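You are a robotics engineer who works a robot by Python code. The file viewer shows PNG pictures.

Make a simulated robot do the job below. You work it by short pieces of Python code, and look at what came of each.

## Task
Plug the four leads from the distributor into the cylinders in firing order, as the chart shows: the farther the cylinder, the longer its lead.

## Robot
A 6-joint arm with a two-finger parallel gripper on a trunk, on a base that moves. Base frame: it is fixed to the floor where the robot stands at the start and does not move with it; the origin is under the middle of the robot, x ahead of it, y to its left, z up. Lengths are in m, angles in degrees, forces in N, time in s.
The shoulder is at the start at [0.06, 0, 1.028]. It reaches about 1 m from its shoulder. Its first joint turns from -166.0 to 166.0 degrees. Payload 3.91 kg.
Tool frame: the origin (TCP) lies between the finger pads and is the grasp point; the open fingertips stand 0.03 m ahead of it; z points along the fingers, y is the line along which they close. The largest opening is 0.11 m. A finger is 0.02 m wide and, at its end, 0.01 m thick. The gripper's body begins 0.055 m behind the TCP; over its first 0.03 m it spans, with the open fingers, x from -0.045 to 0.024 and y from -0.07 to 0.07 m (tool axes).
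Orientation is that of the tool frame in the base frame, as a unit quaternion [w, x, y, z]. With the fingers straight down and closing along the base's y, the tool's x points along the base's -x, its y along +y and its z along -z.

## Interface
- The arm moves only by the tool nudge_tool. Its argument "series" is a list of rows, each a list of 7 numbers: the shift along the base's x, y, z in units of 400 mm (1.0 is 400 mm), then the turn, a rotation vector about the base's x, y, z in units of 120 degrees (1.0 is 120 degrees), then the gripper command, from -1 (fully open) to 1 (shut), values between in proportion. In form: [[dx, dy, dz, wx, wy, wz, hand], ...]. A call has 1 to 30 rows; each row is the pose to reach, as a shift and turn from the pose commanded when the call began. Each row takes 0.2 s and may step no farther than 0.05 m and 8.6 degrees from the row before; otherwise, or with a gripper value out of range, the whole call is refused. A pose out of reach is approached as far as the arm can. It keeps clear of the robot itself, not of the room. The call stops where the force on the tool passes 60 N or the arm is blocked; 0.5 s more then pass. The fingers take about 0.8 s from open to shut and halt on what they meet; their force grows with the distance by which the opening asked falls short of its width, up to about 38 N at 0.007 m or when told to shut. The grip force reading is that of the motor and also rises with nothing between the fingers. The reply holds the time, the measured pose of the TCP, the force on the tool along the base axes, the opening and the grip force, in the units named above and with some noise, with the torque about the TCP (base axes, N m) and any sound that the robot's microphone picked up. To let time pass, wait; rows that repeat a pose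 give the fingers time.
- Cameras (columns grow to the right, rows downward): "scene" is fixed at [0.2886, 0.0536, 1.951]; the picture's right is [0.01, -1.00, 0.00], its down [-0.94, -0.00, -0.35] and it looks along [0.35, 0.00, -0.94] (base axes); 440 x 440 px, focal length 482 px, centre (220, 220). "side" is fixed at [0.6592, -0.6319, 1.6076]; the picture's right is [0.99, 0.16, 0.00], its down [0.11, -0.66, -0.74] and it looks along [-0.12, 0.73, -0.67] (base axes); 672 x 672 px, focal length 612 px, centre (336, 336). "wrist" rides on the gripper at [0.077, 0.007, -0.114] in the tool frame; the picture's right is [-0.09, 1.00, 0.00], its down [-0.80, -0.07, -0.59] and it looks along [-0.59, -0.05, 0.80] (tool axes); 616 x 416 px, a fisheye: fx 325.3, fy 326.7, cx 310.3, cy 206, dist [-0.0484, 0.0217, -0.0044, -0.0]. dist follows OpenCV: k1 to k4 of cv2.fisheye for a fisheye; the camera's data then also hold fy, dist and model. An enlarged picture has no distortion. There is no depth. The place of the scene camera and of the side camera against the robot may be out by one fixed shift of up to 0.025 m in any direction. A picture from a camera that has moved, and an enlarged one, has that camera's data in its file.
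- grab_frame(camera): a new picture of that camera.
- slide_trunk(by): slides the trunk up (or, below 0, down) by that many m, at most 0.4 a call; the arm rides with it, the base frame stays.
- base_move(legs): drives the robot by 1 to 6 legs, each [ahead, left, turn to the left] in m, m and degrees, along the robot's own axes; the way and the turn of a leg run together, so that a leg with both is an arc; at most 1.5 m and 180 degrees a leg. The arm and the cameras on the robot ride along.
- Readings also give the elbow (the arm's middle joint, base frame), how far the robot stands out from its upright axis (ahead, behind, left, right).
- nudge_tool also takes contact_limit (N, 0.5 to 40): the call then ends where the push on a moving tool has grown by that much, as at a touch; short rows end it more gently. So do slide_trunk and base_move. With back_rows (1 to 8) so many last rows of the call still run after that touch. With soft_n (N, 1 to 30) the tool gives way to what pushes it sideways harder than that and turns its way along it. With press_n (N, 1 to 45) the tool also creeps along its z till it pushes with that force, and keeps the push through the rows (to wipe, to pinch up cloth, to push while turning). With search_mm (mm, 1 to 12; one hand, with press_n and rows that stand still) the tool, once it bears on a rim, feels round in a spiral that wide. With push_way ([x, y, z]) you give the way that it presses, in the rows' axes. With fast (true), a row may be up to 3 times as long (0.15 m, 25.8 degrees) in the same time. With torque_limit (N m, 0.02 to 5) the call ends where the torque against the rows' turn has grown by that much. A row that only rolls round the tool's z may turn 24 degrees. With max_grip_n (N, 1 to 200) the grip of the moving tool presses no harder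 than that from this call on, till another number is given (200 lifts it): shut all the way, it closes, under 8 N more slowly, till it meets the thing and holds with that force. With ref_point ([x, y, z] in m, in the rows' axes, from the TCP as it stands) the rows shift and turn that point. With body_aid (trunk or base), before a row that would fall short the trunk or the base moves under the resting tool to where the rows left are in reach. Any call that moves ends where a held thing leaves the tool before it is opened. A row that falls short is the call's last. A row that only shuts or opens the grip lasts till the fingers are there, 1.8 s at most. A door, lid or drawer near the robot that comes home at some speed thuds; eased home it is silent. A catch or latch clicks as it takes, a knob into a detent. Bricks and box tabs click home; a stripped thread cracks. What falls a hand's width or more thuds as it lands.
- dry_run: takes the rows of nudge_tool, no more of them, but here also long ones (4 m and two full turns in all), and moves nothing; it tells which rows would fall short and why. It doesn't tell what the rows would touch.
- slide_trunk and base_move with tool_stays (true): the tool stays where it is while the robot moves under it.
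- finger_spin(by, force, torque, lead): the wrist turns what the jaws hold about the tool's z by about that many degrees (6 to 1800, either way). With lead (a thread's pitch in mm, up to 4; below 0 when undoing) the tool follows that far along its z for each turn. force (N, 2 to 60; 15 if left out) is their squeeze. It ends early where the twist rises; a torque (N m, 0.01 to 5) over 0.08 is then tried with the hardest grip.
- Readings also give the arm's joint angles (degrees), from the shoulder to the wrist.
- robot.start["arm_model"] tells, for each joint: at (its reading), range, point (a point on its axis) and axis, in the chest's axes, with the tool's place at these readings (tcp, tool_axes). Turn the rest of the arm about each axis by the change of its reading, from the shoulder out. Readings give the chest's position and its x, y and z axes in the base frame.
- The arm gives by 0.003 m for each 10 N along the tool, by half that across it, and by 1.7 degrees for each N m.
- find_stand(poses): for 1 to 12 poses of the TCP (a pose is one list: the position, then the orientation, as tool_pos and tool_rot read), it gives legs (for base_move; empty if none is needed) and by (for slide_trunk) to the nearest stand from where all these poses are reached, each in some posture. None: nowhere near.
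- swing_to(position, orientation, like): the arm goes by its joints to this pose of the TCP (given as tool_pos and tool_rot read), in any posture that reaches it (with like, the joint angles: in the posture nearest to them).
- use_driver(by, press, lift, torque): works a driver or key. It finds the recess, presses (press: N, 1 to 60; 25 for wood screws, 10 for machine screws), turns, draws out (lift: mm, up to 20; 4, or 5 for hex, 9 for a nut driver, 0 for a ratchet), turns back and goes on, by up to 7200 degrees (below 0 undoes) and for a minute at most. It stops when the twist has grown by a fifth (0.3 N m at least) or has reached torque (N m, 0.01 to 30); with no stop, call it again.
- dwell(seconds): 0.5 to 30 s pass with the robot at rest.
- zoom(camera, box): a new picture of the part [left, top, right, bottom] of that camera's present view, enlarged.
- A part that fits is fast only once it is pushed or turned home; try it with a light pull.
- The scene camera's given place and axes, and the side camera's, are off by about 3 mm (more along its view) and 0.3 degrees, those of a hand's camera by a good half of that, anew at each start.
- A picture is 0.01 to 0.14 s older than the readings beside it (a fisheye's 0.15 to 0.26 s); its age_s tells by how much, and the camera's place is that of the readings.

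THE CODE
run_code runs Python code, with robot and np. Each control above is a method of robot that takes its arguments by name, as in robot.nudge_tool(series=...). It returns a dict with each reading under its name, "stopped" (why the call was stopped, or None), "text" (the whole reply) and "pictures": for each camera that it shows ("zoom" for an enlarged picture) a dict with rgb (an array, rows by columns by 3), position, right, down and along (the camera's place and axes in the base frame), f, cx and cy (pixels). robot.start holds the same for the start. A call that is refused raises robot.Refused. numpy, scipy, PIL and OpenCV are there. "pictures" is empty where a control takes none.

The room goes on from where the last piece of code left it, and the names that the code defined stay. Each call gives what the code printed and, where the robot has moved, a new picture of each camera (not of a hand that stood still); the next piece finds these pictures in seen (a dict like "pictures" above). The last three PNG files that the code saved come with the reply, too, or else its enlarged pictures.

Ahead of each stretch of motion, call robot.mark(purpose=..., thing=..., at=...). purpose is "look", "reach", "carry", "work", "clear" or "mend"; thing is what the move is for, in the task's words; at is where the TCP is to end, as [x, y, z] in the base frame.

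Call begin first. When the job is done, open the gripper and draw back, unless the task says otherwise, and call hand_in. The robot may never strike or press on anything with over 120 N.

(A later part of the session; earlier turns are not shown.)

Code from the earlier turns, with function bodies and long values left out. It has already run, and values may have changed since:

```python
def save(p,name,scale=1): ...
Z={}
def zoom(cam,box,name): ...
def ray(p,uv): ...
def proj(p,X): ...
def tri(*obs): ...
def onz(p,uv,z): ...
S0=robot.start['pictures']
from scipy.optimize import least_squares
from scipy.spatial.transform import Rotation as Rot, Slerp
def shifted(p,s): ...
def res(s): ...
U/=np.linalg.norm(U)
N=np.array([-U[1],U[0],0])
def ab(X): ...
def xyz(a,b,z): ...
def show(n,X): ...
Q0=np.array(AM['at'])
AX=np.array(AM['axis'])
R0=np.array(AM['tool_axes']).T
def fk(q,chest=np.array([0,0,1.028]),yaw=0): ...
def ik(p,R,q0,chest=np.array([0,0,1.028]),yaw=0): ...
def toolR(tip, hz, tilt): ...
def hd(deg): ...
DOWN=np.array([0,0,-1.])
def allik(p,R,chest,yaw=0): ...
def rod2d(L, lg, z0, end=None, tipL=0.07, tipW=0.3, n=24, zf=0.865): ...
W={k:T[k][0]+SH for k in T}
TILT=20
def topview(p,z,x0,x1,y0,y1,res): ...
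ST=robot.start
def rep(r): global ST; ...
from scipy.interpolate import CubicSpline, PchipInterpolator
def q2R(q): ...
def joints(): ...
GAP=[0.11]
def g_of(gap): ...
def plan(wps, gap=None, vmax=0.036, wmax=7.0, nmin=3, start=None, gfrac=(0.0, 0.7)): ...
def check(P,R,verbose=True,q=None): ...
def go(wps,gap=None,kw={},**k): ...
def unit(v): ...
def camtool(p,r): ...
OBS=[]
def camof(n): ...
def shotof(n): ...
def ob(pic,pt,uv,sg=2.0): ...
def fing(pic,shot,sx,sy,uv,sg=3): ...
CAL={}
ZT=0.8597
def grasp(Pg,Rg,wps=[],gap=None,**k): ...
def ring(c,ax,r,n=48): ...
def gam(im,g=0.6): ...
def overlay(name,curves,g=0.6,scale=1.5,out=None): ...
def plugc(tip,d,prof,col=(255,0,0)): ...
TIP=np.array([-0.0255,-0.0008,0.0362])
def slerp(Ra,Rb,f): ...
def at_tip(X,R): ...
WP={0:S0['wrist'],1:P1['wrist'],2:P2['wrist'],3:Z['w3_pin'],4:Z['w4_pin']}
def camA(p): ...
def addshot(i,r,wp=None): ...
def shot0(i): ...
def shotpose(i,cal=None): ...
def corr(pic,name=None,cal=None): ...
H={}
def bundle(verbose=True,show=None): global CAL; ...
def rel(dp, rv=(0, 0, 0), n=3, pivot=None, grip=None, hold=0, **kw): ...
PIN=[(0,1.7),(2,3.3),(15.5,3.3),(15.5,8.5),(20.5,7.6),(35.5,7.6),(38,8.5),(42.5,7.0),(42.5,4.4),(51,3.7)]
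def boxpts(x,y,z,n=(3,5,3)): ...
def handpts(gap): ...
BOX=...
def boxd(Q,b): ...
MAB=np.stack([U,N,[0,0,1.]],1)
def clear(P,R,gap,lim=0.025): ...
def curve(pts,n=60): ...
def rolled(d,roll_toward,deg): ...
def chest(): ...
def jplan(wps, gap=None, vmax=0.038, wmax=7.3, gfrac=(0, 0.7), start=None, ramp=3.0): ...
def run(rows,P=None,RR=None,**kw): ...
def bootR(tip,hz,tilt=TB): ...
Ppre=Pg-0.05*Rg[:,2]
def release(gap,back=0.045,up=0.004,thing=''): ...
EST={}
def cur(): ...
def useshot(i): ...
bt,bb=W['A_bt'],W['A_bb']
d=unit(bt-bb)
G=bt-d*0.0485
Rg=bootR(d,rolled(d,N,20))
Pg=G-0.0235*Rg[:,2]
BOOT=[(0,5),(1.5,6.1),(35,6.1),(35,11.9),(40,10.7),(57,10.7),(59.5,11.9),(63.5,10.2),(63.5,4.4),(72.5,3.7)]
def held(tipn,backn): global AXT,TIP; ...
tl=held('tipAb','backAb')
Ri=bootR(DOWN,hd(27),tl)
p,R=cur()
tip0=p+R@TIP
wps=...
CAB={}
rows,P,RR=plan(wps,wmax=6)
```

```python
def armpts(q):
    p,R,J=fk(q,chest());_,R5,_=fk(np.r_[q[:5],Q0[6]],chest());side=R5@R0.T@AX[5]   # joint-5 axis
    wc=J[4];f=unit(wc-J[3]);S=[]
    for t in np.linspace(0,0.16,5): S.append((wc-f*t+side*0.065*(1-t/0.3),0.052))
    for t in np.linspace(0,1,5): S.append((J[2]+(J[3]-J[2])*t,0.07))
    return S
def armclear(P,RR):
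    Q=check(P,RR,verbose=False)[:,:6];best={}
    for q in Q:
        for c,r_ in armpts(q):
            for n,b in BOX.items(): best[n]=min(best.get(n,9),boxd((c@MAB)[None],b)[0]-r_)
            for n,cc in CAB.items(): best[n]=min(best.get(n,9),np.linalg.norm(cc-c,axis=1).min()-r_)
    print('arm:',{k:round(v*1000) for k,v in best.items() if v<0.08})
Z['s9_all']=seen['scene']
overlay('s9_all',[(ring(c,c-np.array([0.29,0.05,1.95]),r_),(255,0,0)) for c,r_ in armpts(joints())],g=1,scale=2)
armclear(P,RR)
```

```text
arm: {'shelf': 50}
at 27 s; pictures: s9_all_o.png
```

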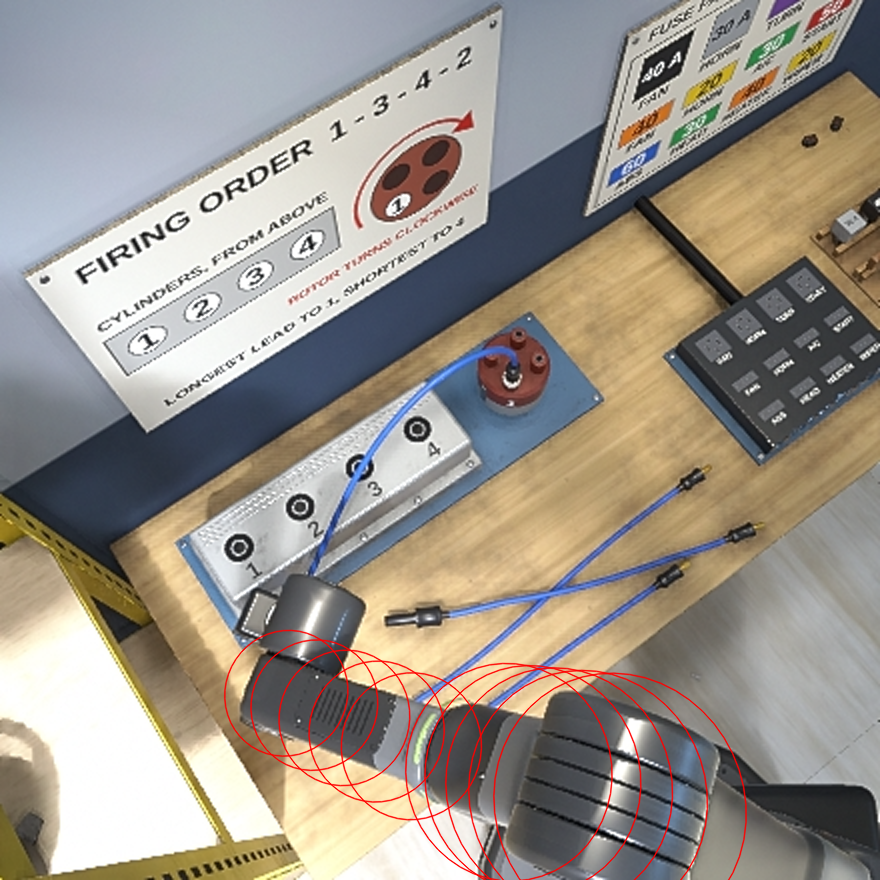

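```python
robot.mark(purpose='carry',thing='the longest lead, boot into cylinder 1',at=at_tip(W['c1']-[0,0,0.035],Ri)[0].tolist())
r=run(rows+[rows[-1]],P,RR)
addshot(10,ST);useshot(10)
def zat(cam,X,half,name):
    p=corr(S0[cam],cam[0].replace('s','s' if cam=='scene' else 'd')+'_') if cam!='wrist' else corr(WP[EST['shot']],'w%d_'%EST['shot'])
    u,v=proj(p,X)[0];h,w=p['rgb'].shape[:2];u=np.clip(u,half,w-half);v=np.clip(v,half,h-half)
    return zoom_(cam,[int(u-half),int(v-half),int(u-half)+2*half,int(v-half)+2*half],name)
def zoom_(cam,box,name):
    p=robot.zoom(camera=cam,box=box)['pictures']['zoom'];Z[name]=p;save(p,name+'.png');return p
zat('wrist',W['c1']+[0,0,0.015],60,'w10_boot');zat('side',W['c1']+[0,0,0.03],50,'d10_boot');zat('scene',W['c1']+[0,0,0.03],40,'s10_boot');
```

```text
{'stopped': None, 'time': 30.3, 'tool_pos': [0.5305, 0.2733, 1.0139], 'tool_rot': [0.494, -0.202, 0.838, 0.119], 'contact_force': [-0.8, -0.2, -1.2], 'ft_torque': [-0.01, 0.05, -0.02], 'finger_gap': 0.0215, 'gripper_force': 38.3, 'joint angles': [-68.0, 42.5, 0.0, 96.8, -107.9, 37.1, 134.8]}
err mm [ 1.6  0.2 -0.1] deg [-0.04  0.06  0.1 ]
at 30 s; pictures: scene, wrist, side, w10_boot.png, d10_boot.png, s10_boot.png
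```

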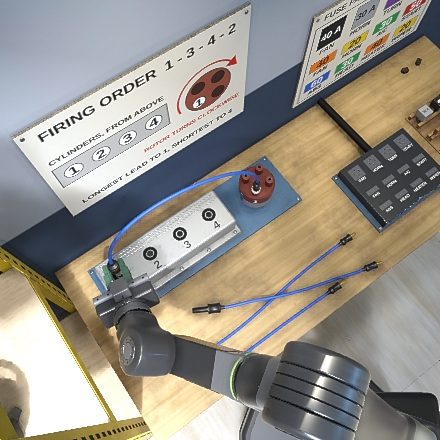

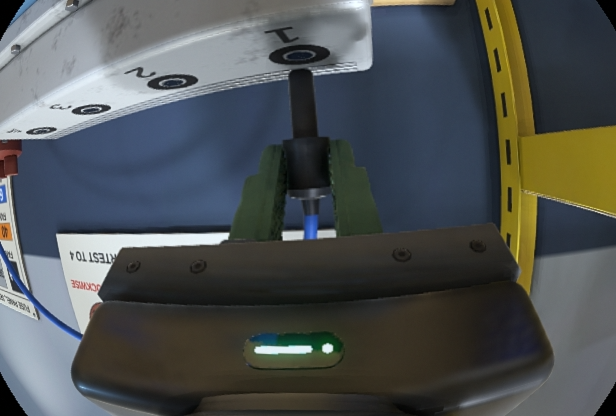

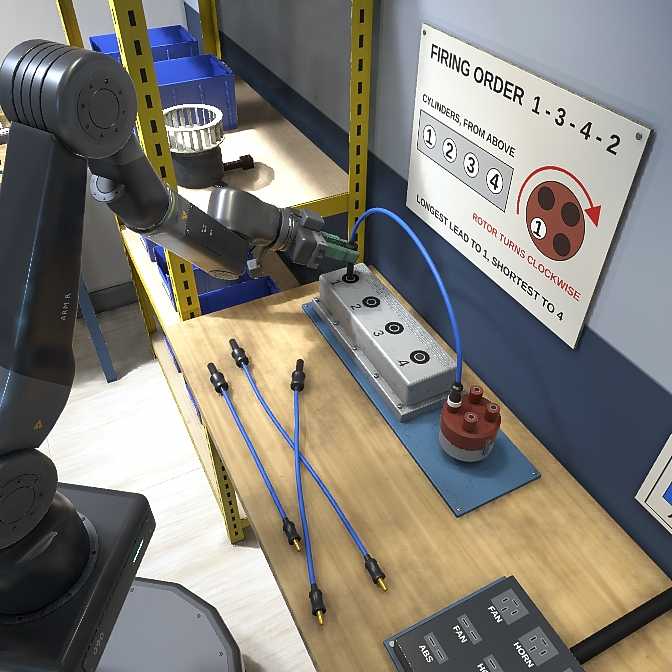

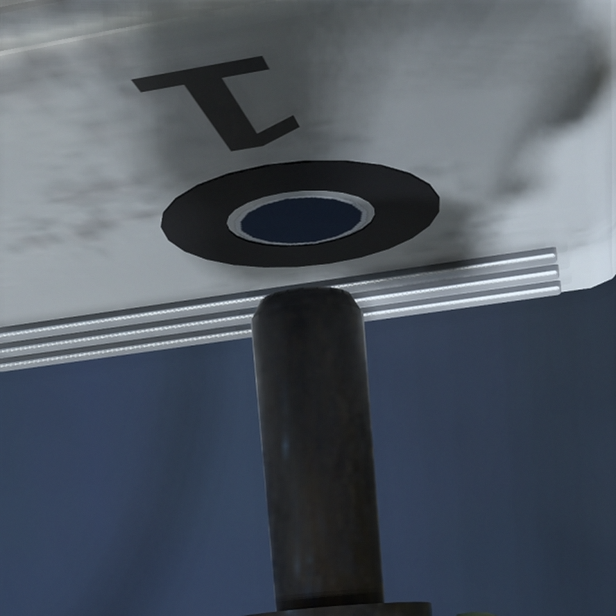

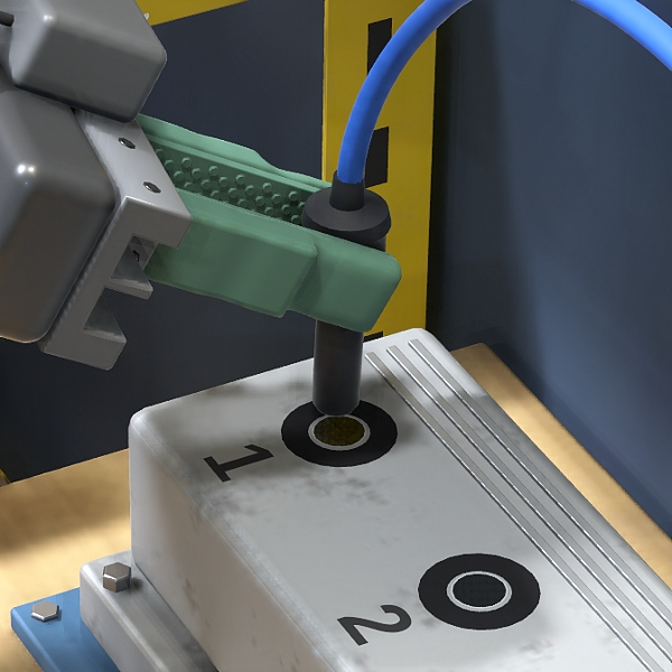

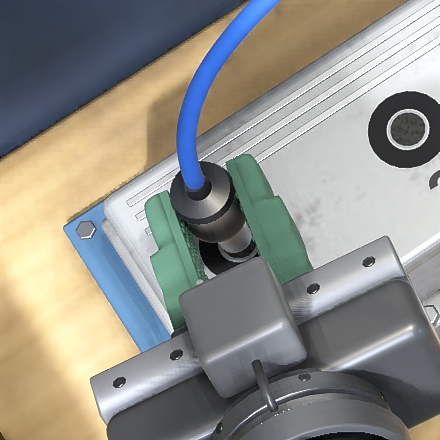

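```python
hole,e0=tri((corr('w10_boot'),(301,218)),(corr('d10_boot'),(339,431.5)))
tip,e1=tri((corr('w10_boot'),(307.5,303)),(corr('d10_boot'),(336,403)))
back,e2=tri((corr('s10_boot'),(196,183)),(corr('d10_boot'),(349,177)))
p,R=cur()
print(hole,W['c1'],e0);print(tip,p+R@TIP,e1);print(back,p+R@H['backAb'],e2);print('off',hole-tip,'axis',unit(tip-back),R@AXT)
overlay('d10_boot',plugc(tip,unit(tip-back),BOOT)+[(ring(hole,DOWN,0.008),(0,255,0))],g=0.8);overlay('w10_boot',plugc(tip,unit(tip-back),BOOT)+[(ring(hole,DOWN,0.008),(0,255,0))],g=0.7);
```

```text
[0.5475 0.2818 0.9447] [0.5476 0.2826 0.9439] [0.0003, 0.0003]
[0.5466 0.2815 0.9543] [0.5486 0.2822 0.9533] [0.0002, 0.0002]
[0.5486 0.2822 1.0258] [0.5486 0.2824 1.0262] [0.0003, 0.0003]
off [ 0.0009  0.0004 -0.0096] axis [-0.0278 -0.0107 -0.9996] [-0.0014 -0.0015 -1.    ]
at 30 s; pictures: d10_boot_o.png, w10_boot_o.png
```

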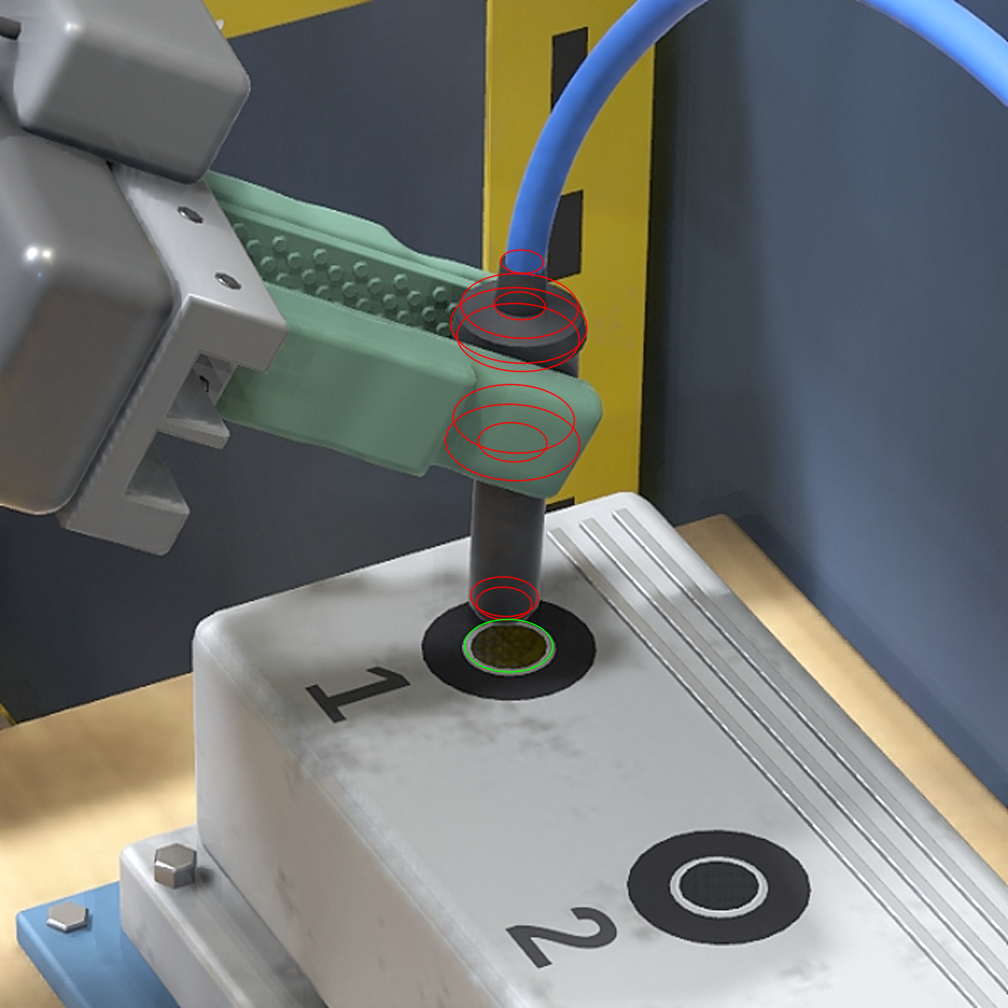

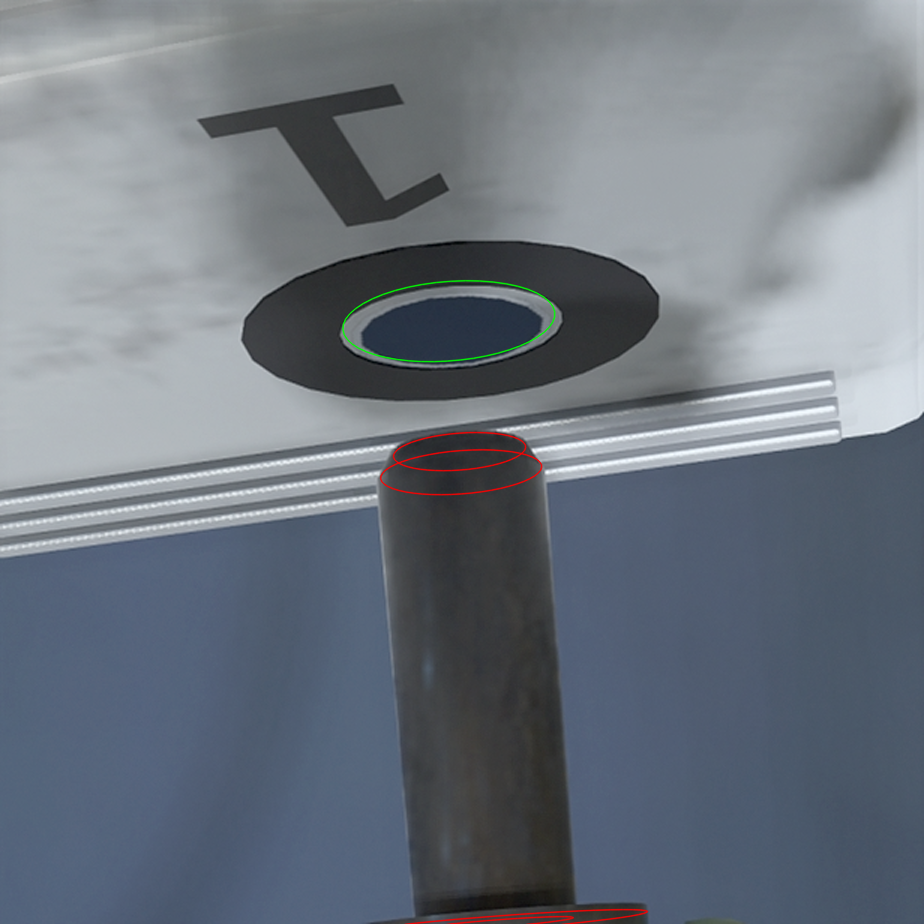

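```python
def press(off,rv,depth,thing,limit=18,over=0.006):
    # off: hole minus tip; the correction is finished 2 mm above the mouth
    p,R=cur();v=R@TIP;r_=Rot.from_rotvec(rv);sh=np.array([off[0],off[1],0])+v-r_.apply(v)
    h=-off[2];zs=[max(h-0.003,0.0005)]+list(np.arange(h+0.004,h+depth-0.002,0.008))+[h+depth,h+depth+over/2,h+depth+over]
    rows=[[*map(float,(sh+[0,0,-z])/0.4),*map(float,np.degrees(rv)/120),1.0] for z in zs]
    robot.mark(purpose='work',thing=thing,at=(p+sh+[0,0,-h-depth]).tolist())
    r=run(rows,contact_limit=limit);print('went',np.array(r['tool_pos'])-p,'wanted',sh+[0,0,-h-depth]);return r
ax=unit(tip-back)
r=press(hole-tip,np.cross(ax,DOWN)*0.7,0.035,'press the longest lead\'s boot home in cylinder 1')
addshot(11,ST);useshot(11)
zat('wrist',W['c1']+[0,0,0.01],60,'w11_boot');zat('side',W['c1']+[0,0,0.02],50,'d11_boot');
```

```text
{'stopped': None, 'time': 32.8, 'tool_pos': [0.5286, 0.2722, 0.9682], 'tool_rot': [0.508, -0.197, 0.83, 0.12], 'contact_force': [1.4, -0.9, 14.0], 'ft_torque': [0.0, -0.24, -0.03], 'finger_gap': 0.0215, 'gripper_force': 37.8, 'joint angles': [-67.3, 47.8, 0.0, 97.6, -117.5, 40.8, 145.6]}
heard: snap
went [-0.0014 -0.0006 -0.0452] wanted [-0.0002 -0.0001 -0.045 ]
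at 33 s; pictures: scene, wrist, side, w11_boot.png, d11_boot.png
```

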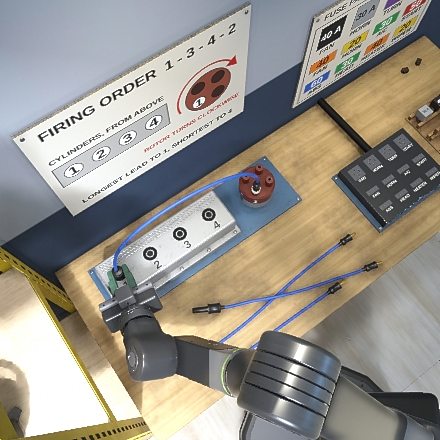

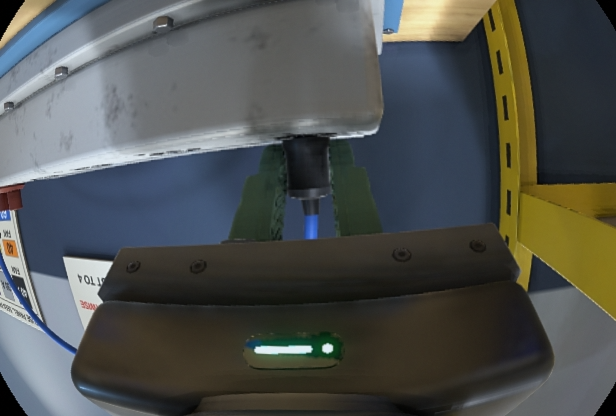

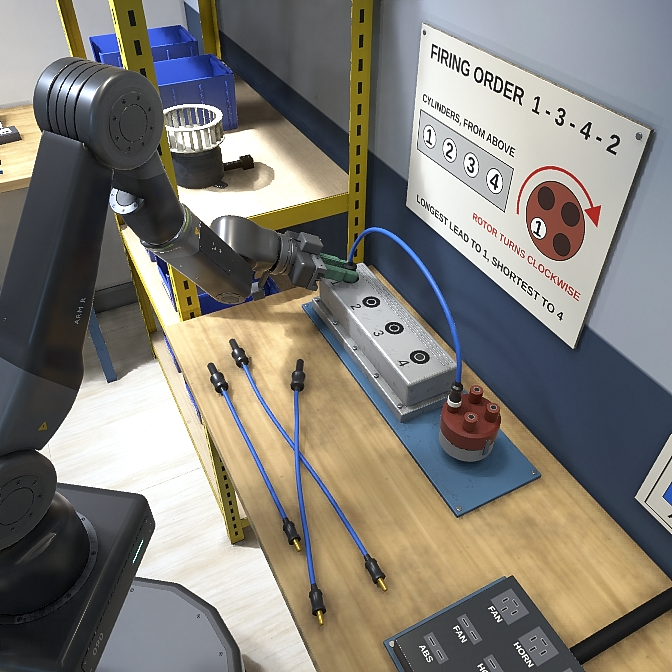

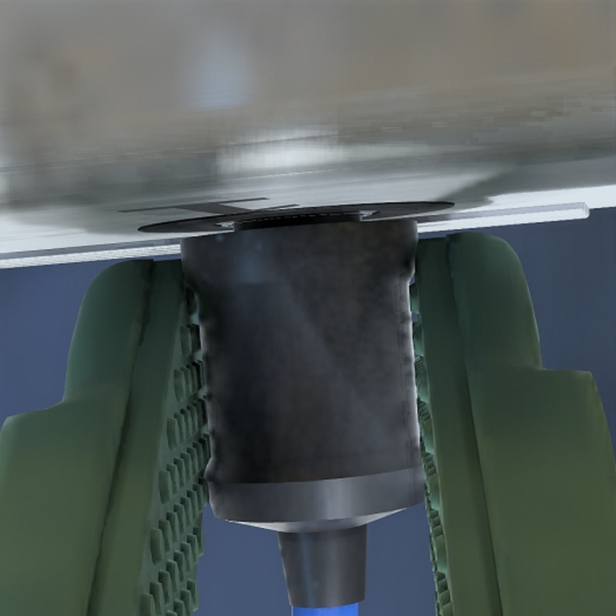

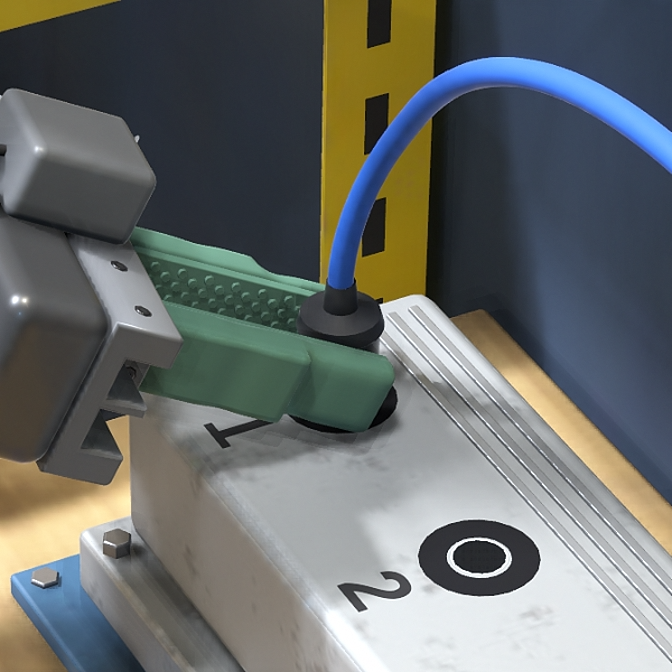

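```python
def tug(thing,pull=3.5,k=2500.):
    f=ST['contact_force'][2];dz=(f+0.5+pull)/k
    robot.mark(purpose='work',thing=thing,at=(cur()[0]+[0,0,dz]).tolist())
    return run([[0,0,float(dz*a/0.4),0,0,0,1.0] for a in (0.6,1,1,1)])
r=tug('light pull on the boot in cylinder 1')
addshot(12,ST);useshot(12)
zat('wrist',W['c1']+[0,0,0.01],60,'w12_boot');
```

```text
{'stopped': None, 'time': 33.6, 'tool_pos': [0.5291, 0.2724, 0.9686], 'tool_rot': [0.504, -0.2, 0.832, 0.119], 'contact_force': [-0.7, 0.0, -4.2], 'ft_torque': [0.01, -0.08, 0.0], 'finger_gap': 0.0215, 'gripper_force': 38.4, 'joint angles': [-67.2, 47.4, 0.0, 97.7, -116.7, 39.9, 144.7]}
mean force: [0.1, -1.21, -2.54]
at 34 s; pictures: scene, wrist, side, w12_boot.png
```

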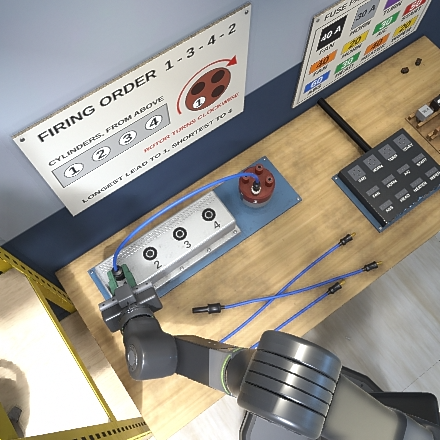

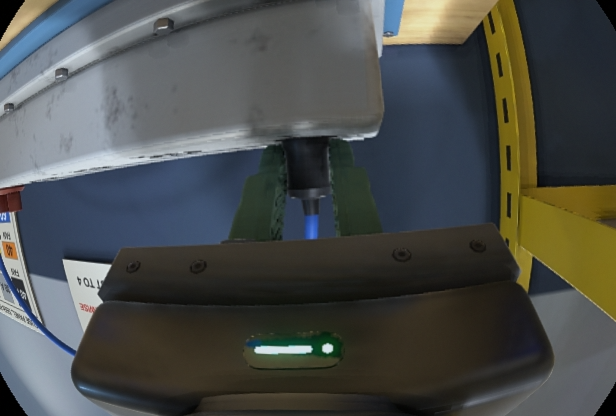

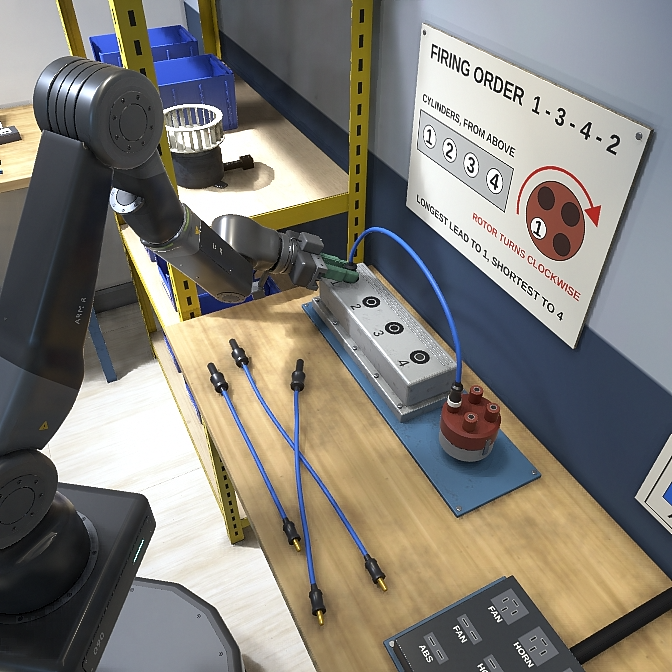

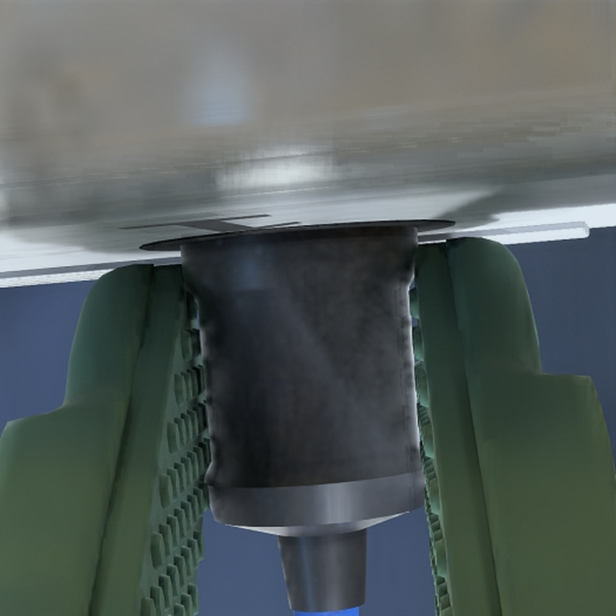

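```python
r=release(0.036,back=0.04,up=0.004,thing='the longest lead, seated in cylinder 1')
def pinpose(k,a,b,a2,b2):
    t,e=tri((corr('s_pins'),a),(corr('d_pins'),b));bk,e2=tri((corr('s_pins'),a2),(corr('d_pins'),b2));print(k,t,bk,e,e2,np.linalg.norm(t-bk));return t,bk
PP={}
PP['A']=pinpose('A',(200,45),(617,424),(124,88),(547,295));print(W['A_ptip'],W['A_pback'])
PP['C']=pinpose('C',(342,295),(182,528),(251,330),(153,388))
PP['D']=pinpose('D',(176,380),(104,267),(99,432),(52,155))
PP['B']=pinpose('B',(223,168),(409,407),(148,219),(339,284))
def pingrasp(t,bk,roll=0,depth=0.0255):
    d=t-bk;d[2]=0;d=unit(d);G=0.5*(t+bk)-d*0.003;G[2]=max(ZT+0.0088,0);Rg=toolR(d,rolled(d,N,roll),TILT);return G-depth*Rg[:,2],Rg
Pg,Rg=pingrasp(*PP['C']);Ppre=Pg-0.05*Rg[:,2]
CAB={'A':curve([W['t1']+[0,0,0.036],xyz(0.425,0.592,1.06),xyz(0.35,0.597,1.10),xyz(0.27,0.60,1.105),xyz(0.18,0.603,1.085),xyz(0.11,0.608,1.035),W['c1']+[0,0,0.037]])}
wps=[(Ppre-0.04*Rg[:,2]-0.03*U,Rg,[-26,28,119,-36,36,126]),(Ppre,Rg)]
rows,P,RR=jplan(wps,0.036);clear(P,RR,0.036,lim=0.06);armclear(P,RR);print(np.round(P@MAB,3)[::2])
```

```text
{'stopped': None, 'time': 35.1, 'tool_pos': [0.4966, 0.2566, 0.9925], 'tool_rot': [0.503, -0.201, 0.832, 0.12], 'contact_force': [-0.3, 0.2, -0.4], 'ft_torque': [0.0, -0.02, 0.0], 'finger_gap': 0.0363, 'gripper_force': 0.0, 'joint angles': [-70.5, 42.8, 0.0, 102.1, -112.9, 41.5, 143.1]}
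A [ 0.7402 -0.2496  0.868 ] [ 0.7138 -0.2054  0.8692] [0.0003, 0.0003] [0.0, 0.0] 0.05150091295688448
[ 0.7398 -0.2497  0.8681] [ 0.7139 -0.2052  0.8686]
C [ 0.5961 -0.3103  0.8725] [ 0.5776 -0.2619  0.8685] [0.0001, 0.0001] [0.0004, 0.0004] 0.052011945950896574
D [ 0.5508 -0.2197  0.8692] [ 0.5224 -0.1776  0.8705] [0.0001, 0.0001] [0.0005, 0.0005] 0.050865449983240364
B [ 0.6677 -0.2553  0.8692] [ 0.6382 -0.2126  0.869 ] [0.0001, 0.0001] [0.0004, 0.0004] 0.05184744295101585
joint waypoints [[-71, 43, 102, -113, 42, 143], [-30, 22, 115, -26, 50, 118], [-23, 28, 116, -31, 41, 117]] rows 19 min|J5| 41
clear: {'tip-table': (48, 18), 'tip-head': (30, 0), 'tip-A': (18, 1), 'finger-head': (41, 0), 'finger-A': (34, 2), 'body-shelf': (53, 0), 'wrist-shelf': (49, 0)} rows 19
arm: {}
[[0.091 0.553 0.998]
 [0.135 0.547 1.018]
 [0.189 0.531 1.031]
 [0.242 0.507 1.033]
 [0.294 0.474 1.027]
 [0.346 0.437 1.015]
 [0.404 0.395 0.999]
 [0.463 0.352 0.984]
 [0.521 0.315 0.966]
 [0.548 0.316 0.939]]
at 35 s; pictures: scene, wrist, side
```

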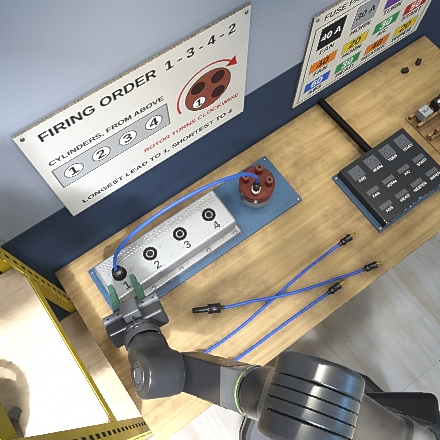

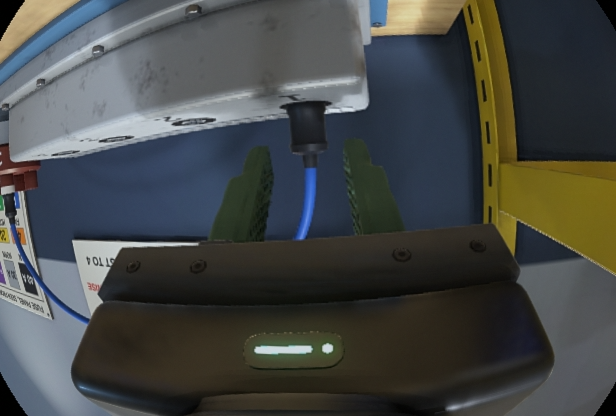

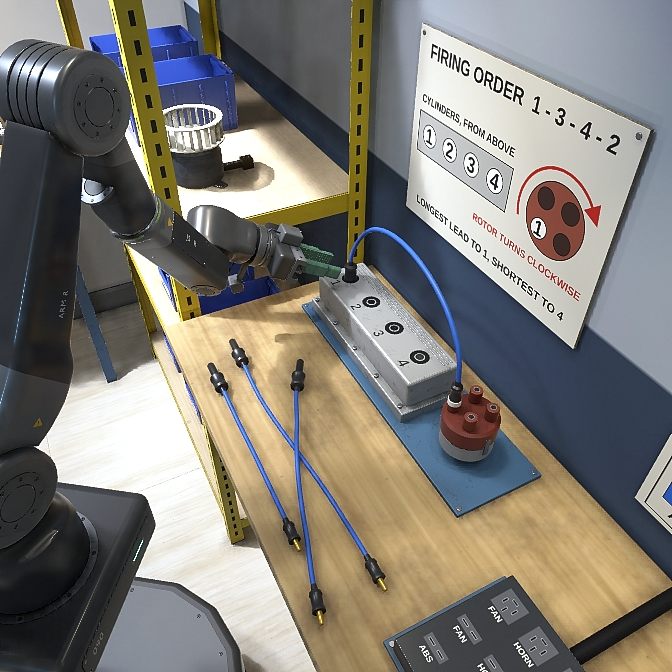

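```python
from scipy import ndimage
def bluemask(p):
    im=np.asarray(p['rgb']).astype(float);r,g,b=im[...,0],im[...,1],im[...,2]
    return (b>120)&(b-r>75)&(b>1.42*g)
def fitcable(c0,pics,L,t0=None,t1=None,nk=9):
    # refine a 3-D curve so that it lies on blue pixels in all pictures, with its length and ends fixed
    D={}
    for n in pics:
        m=bluemask(Z[n]);D[n]=(corr(n),ndimage.distance_transform_edt(~m)-ndimage.distance_transform_edt(m))
    K0=c0[np.linspace(0,len(c0)-1,nk).round().astype(int)];s=np.linspace(0,L,nk);ss=np.linspace(0,L,60)
    def mk(x):
        K=K0.copy();K[1:-1]=x.reshape(-1,3);return CubicSpline(s,K,bc_type=((1,t0),(1,t1)))
    def f(x):
        sp=mk(x);C=sp(ss);r=[(np.linalg.norm(sp(ss,1),axis=1)-1)*20,sp(ss,2).ravel()*0.01]
        for n,(p,dt) in D.items():
            uv=proj(p,C);v=ndimage.map_coordinates(dt,[uv[:,1]-.5,uv[:,0]-.5],order=1,mode='constant',cval=0);r.append(np.maximum(v+1.5,0))
        return np.concatenate(r)
    o=least_squares(f,K0[1:-1].ravel(),x_scale=0.002,loss='soft_l1',f_scale=2,diff_step=None);return mk(o.x)(ss)
Z['s13_all']=seen['scene'];Z['d13_all']=seen['side'];UP=-DOWN
CAB['A']=fitcable(CAB['A'],['s13_all','d13_all'],0.4725,UP,DOWN);print((CAB['A']@MAB)[::5])
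overlay('s13_all',[(CAB['A'],(255,0,0))],g=1,scale=2);overlay('d13_all',[(CAB['A'],(255,0,0))],g=1)
def pingrasp(t,bk,roll=0,depth=0.0255):
    d=unit(t-bk);G=0.5*(t+bk)-d*0.003;Rg=toolR(d,rolled(d,N,roll),TILT);Pg=G-depth*Rg[:,2]
    low=(Pg+handpts(0.036)['tip']@Rg.T)[:,2].min();Pg[2]+=max(0,ZT+0.0013-low);return Pg,Rg
Pg,Rg=pingrasp(*PP['C']);Ppre=Pg-0.05*Rg[:,2];p,R=cur()
wps=[(xyz(0.2,0.505,1.015),slerp(R,Rg,0.25),[-58,33,105,-90,42,135]),(Ppre-0.035*Rg[:,2]-0.03*U,Rg,[-26,28,119,-36,36,126]),(Ppre,Rg)]
rows,P,RR=jplan(wps,0.036);clear(P,RR,0.036,lim=0.06);armclear(P,RR)
```

```text
[[0.4421 0.5902 1.0074]
 [0.4321 0.5917 1.0451]
 [0.4079 0.5932 1.077 ]
 [0.3752 0.5956 1.0981]
 [0.337  0.6016 1.1053]
 [0.2975 0.6053 1.1102]
 [0.2581 0.6064 1.1134]
 [0.2185 0.6092 1.1073]
 [0.1805 0.613  1.0942]
 [0.1455 0.6159 1.0747]
 [0.1159 0.6158 1.0473]
 [0.0966 0.6117 1.0123]]
joint waypoints [[-71, 43, 102, -113, 42, 143], [-68, 33, 110, -88, 45, 140], [-33, 23, 117, -32, 50, 125], [-25, 28, 118, -38, 42, 125]] rows 18 min|J5| 42
clear: {'tip-table': (48, 17), 'tip-head': (29, 0), 'tip-A': (25, 0), 'finger-head': (40, 0), 'finger-A': (45, 0), 'body-shelf': (55, 0), 'wrist-shelf': (51, 0)} rows 18
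arm: {}
at 35 s; pictures: s13_all_o.png, d13_all_o.png
```

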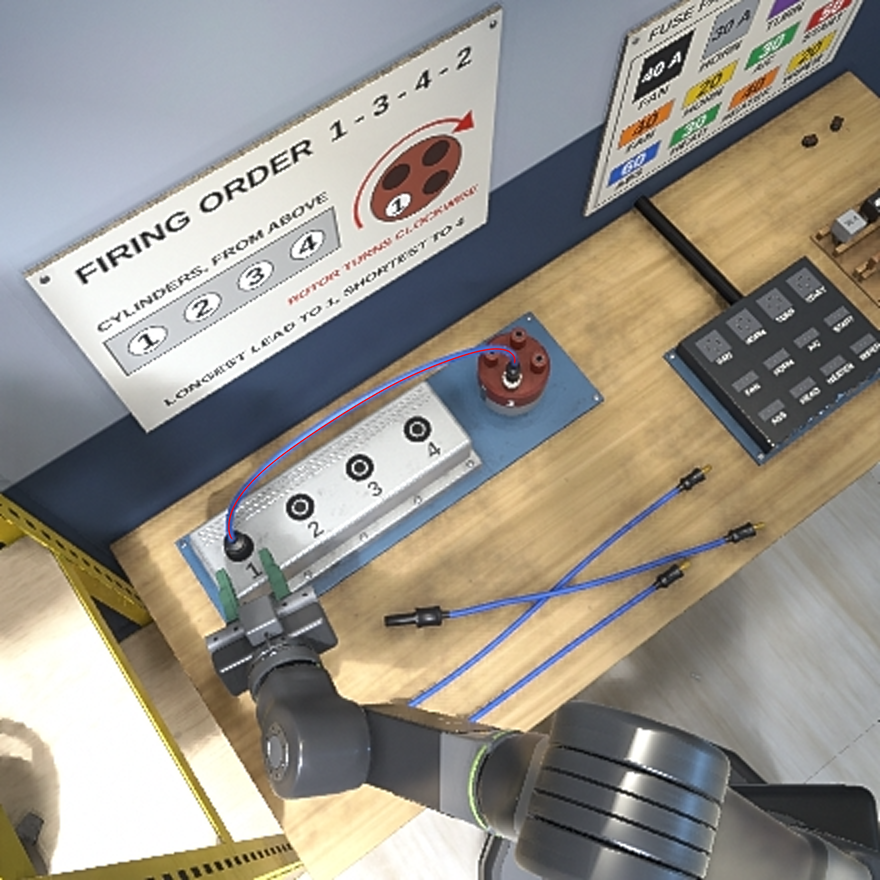

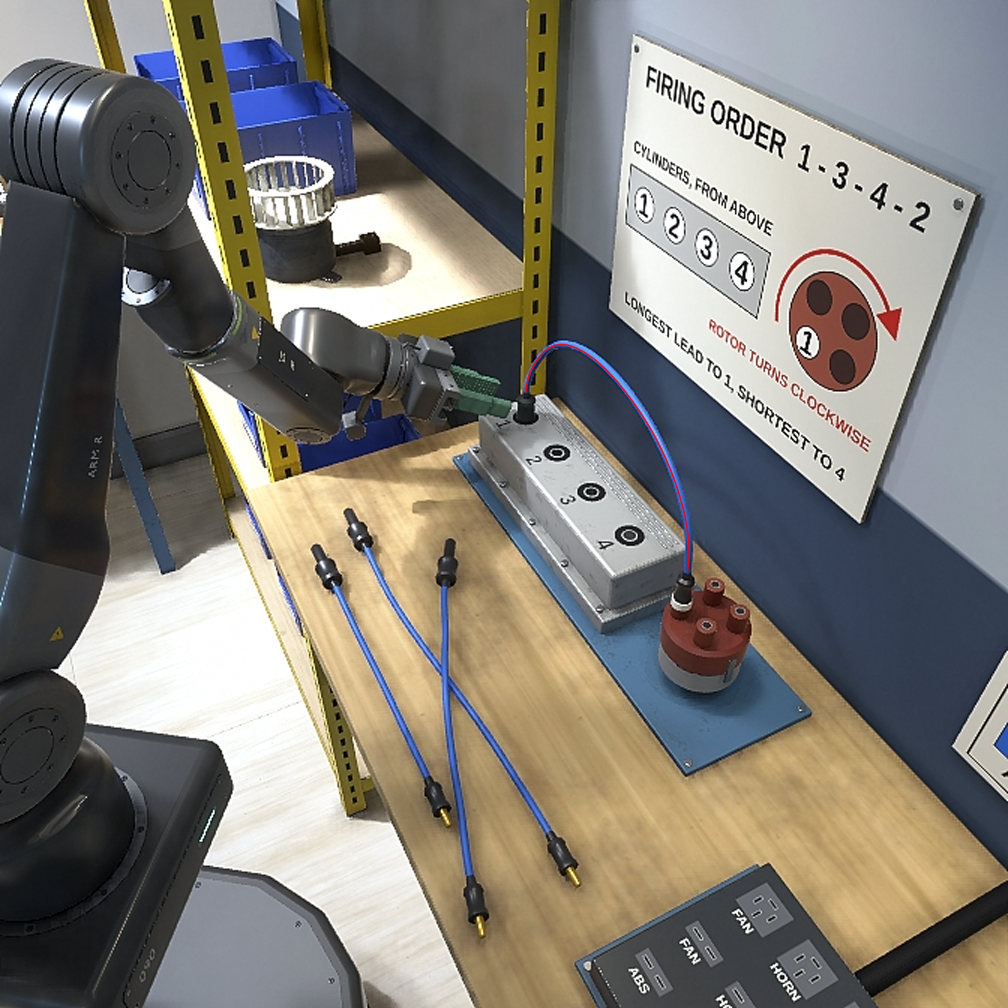

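```python
robot.mark(purpose='reach',thing='the third-longest lead (cylinder 3), distributor end',at=Pg.tolist())
r=run(rows+[rows[-1]],P,RR)
addshot(14,ST);useshot(14)
t,bk=PP['C'];zat('wrist',0.5*(t+bk),60,'w14_pin');zat('side',0.5*(t+bk),50,'d14_pin')
overlay('w14_pin',plugc(t,unit(t-bk),PIN),g=0.7);overlay('d14_pin',plugc(t,unit(t-bk),PIN),g=0.8);
```

```text
{'stopped': None, 'time': 39.2, 'tool_pos': [0.576, -0.2529, 0.9389], 'tool_rot': [0.172, 0.554, 0.805, -0.123], 'contact_force': [-0.1, -0.3, -0.7], 'ft_torque': [0.03, -0.03, 0.0], 'finger_gap': 0.0363, 'gripper_force': 0.1, 'joint angles': [-25.4, 28.5, 0.0, 117.2, -37.0, 43.1, 124.0]}
err mm [ 1.4  1.2 -0.1] deg [-0.13  0.41 -0.14]
at 39 s; pictures: scene, wrist, side, d14_pin.png, w14_pin_o.png, d14_pin_o.png
```

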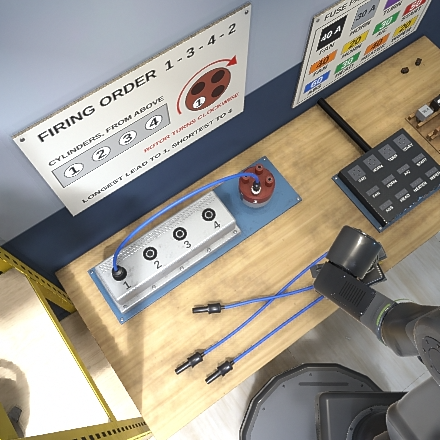

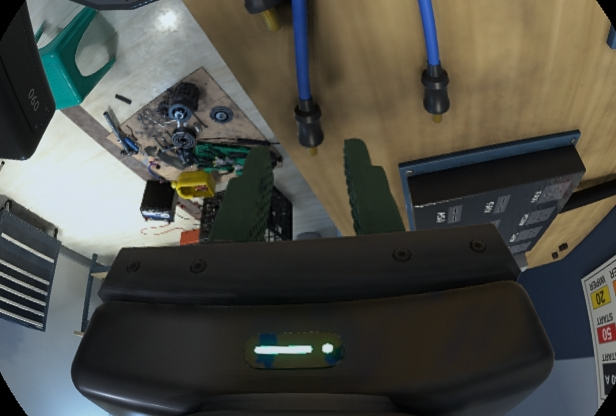

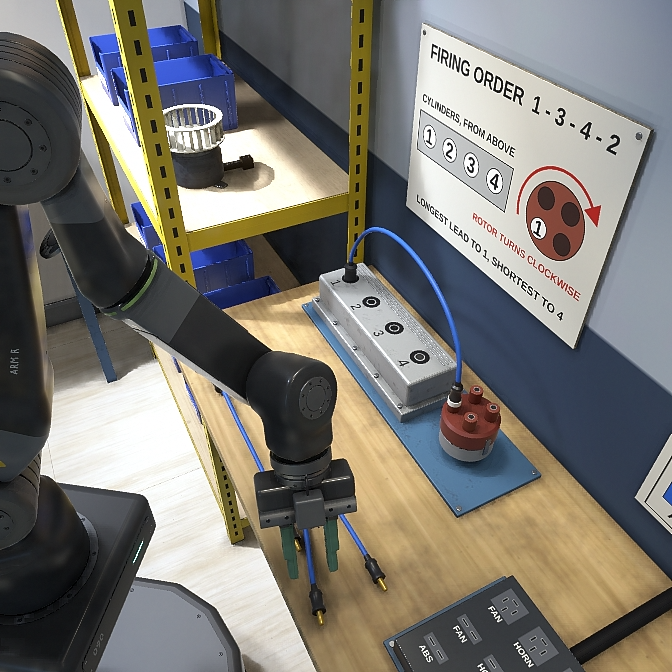

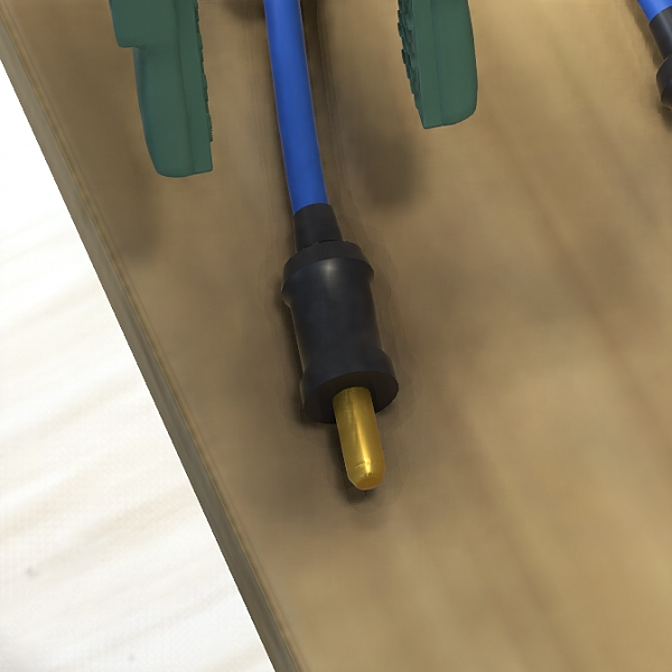

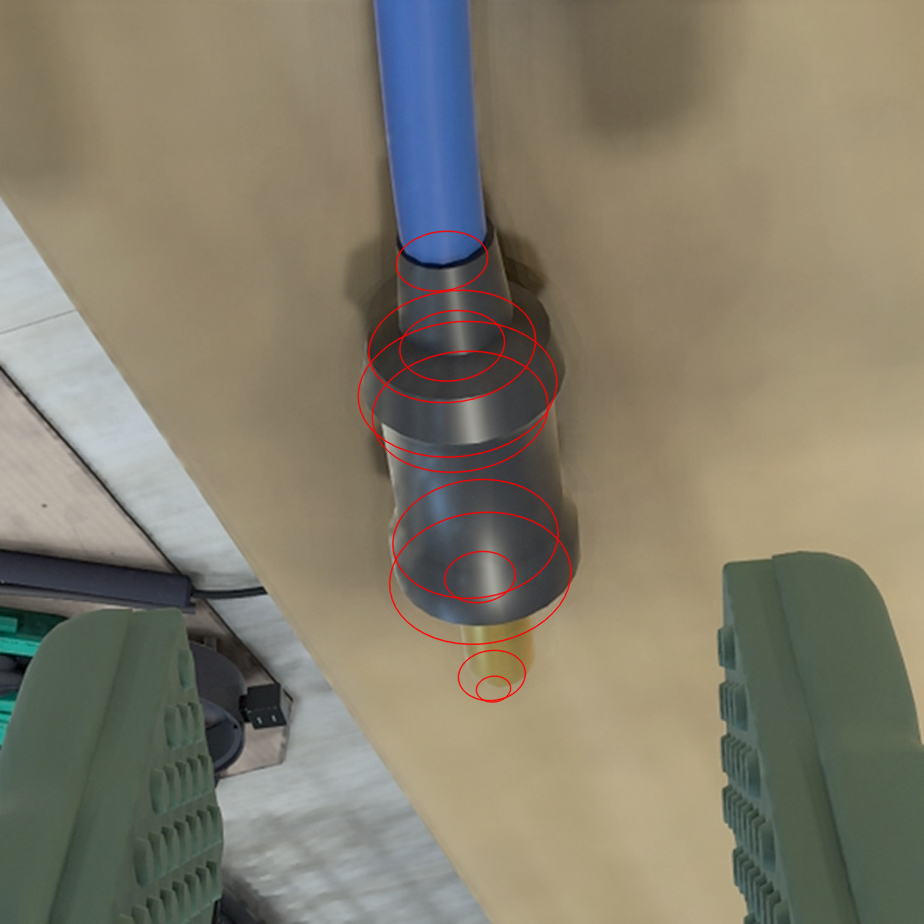

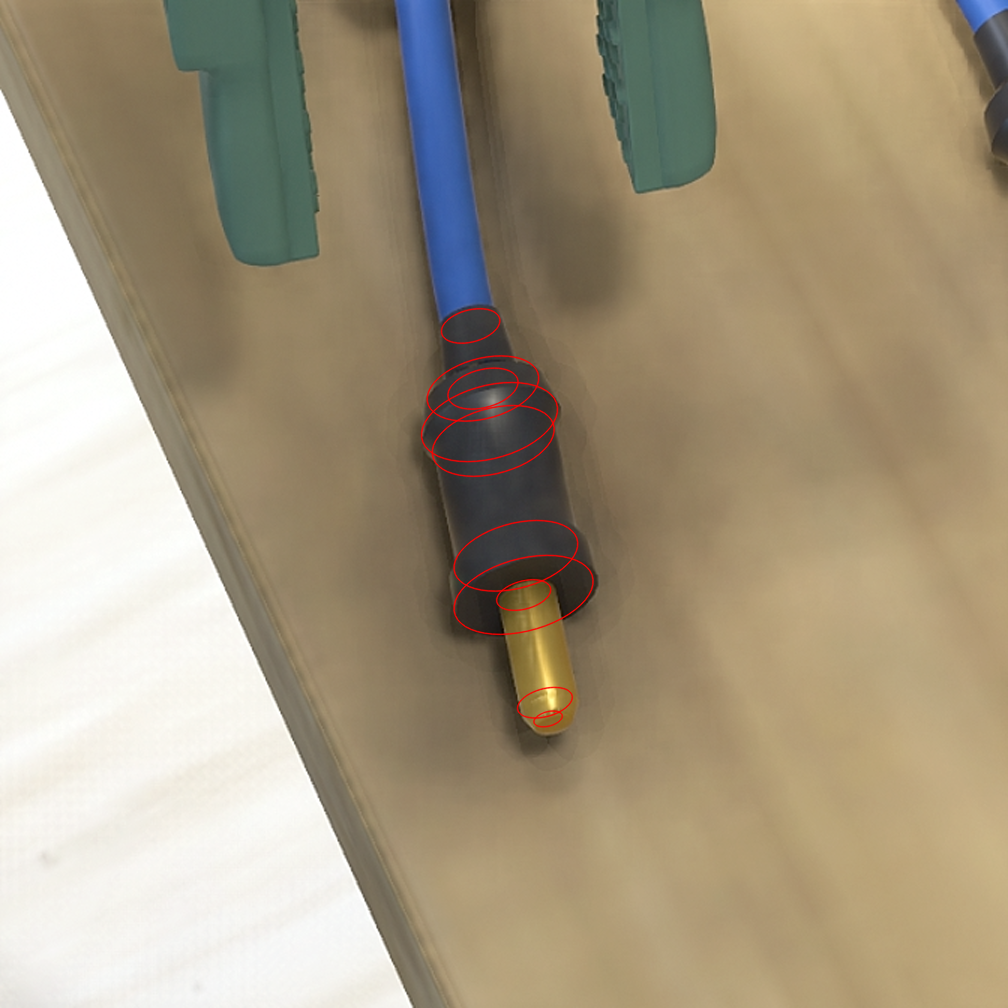

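```python
W['C_ptip'],W['C_pback']=PP['C']
ob('s_pins','C_ptip',(342,295),1.5);ob('d14_pin','C_ptip',(366,483),2.5);ob('w14_pin','C_ptip',(334,447),3)
ob('s_pins','C_pback',(251,330),1.5);ob('d14_pin','C_pback',(313,216),2.5);ob('w14_pin','C_pback',(297,157),3)
fing('d14_pin',14,-1,-1,(212,170),2.5);fing('d14_pin',14,-1,1,(425,128),2.5)
fing('w14_pin',14,1,-1,(121,408),3);fing('w14_pin',14,1,1,(483,375),3)
OBS[:]=[o for o in OBS if not (o[0]=='s4_dist' and o[1][0]=='tool' and o[1][2][1]>0) and not (o[0]=='d8_boot' and o[1][0]=='tool' and o[1][2][1]<0)]
bundle(show=('C_ptip','C_pback','t1','t3','t4','t2'))
Pg,Rg=pingrasp(W['C_ptip'],W['C_pback']);print(Pg,cur()[0],Rg[:,2])
r=grasp(Pg,Rg)
addshot(15,ST);useshot(15)
zoom_('wrist',[250,110,370,230],'w15_pin');zat('side',W['C_ptip']*0.7+W['C_pback']*0.3,50,'d15_pin');
```

```text
sh [ 4.2 13.3  5.8]
scene [ 1.2 -0.   3.4 -0.9  0.2  0.7]
side [-0.1 -2.   0.8  0.   1.1  2.3]
wrist [ 1.   0.2 -2.9  0.7  0.8  1.5]
('n', 0) [ 0.  0.  0.  0.  0. -0.]
('n', 1) [-0.   0.  -0.3  0.1  0.1  0.1]
('n', 2) [ 0.8  0.2  0.2  0.1 -0.2  0. ]
('n', 3) [-0.3 -0.  -0.  -0.   0.  -0. ]
('n', 4) [-0.6 -0.2 -0.3 -0.1 -0.1  0.6]
('n', 8) [-0.1  0.5 -0.3  0.1  0.2  0.1]
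('n', 9) [ 0.4 -0.4  0.4  0.1 -0.1 -0.1]
('n', 14) [-0.1 -0.2  0.3 -0.1  0.1 -0.1]
C_pback [ 0.5778 -0.2619  0.8672]
C_ptip [ 0.5965 -0.3102  0.8707]
t1 [ 0.7373 -0.013   0.9711]
t2 [ 0.7596 -0.0438  0.9711]
t3 [0.7682 0.0092 0.9711]
t4 [ 0.7903 -0.0215  0.9711]
big s7_boot A_bb [ 0.4472 -1.7725]
[ 0.5824 -0.2736  0.8925] [ 0.5747 -0.2532  0.9396] [ 0.1462 -0.3781 -0.9141]
{'stopped': None, 'time': 41.9, 'tool_pos': [0.584, -0.274, 0.8913], 'tool_rot': [0.171, 0.554, 0.807, -0.115], 'contact_force': [-0.4, 1.2, 0.8], 'ft_torque': [0.0, 0.0, 0.02], 'finger_gap': 0.0151, 'gripper_force': 37.7, 'joint angles': [-20.2, 35.2, 0.0, 119.9, -47.0, 33.4, 130.9]}
err mm [ 1.6 -0.4 -1.2]
at 42 s; pictures: scene, wrist, side, w15_pin.png, d15_pin.png
```

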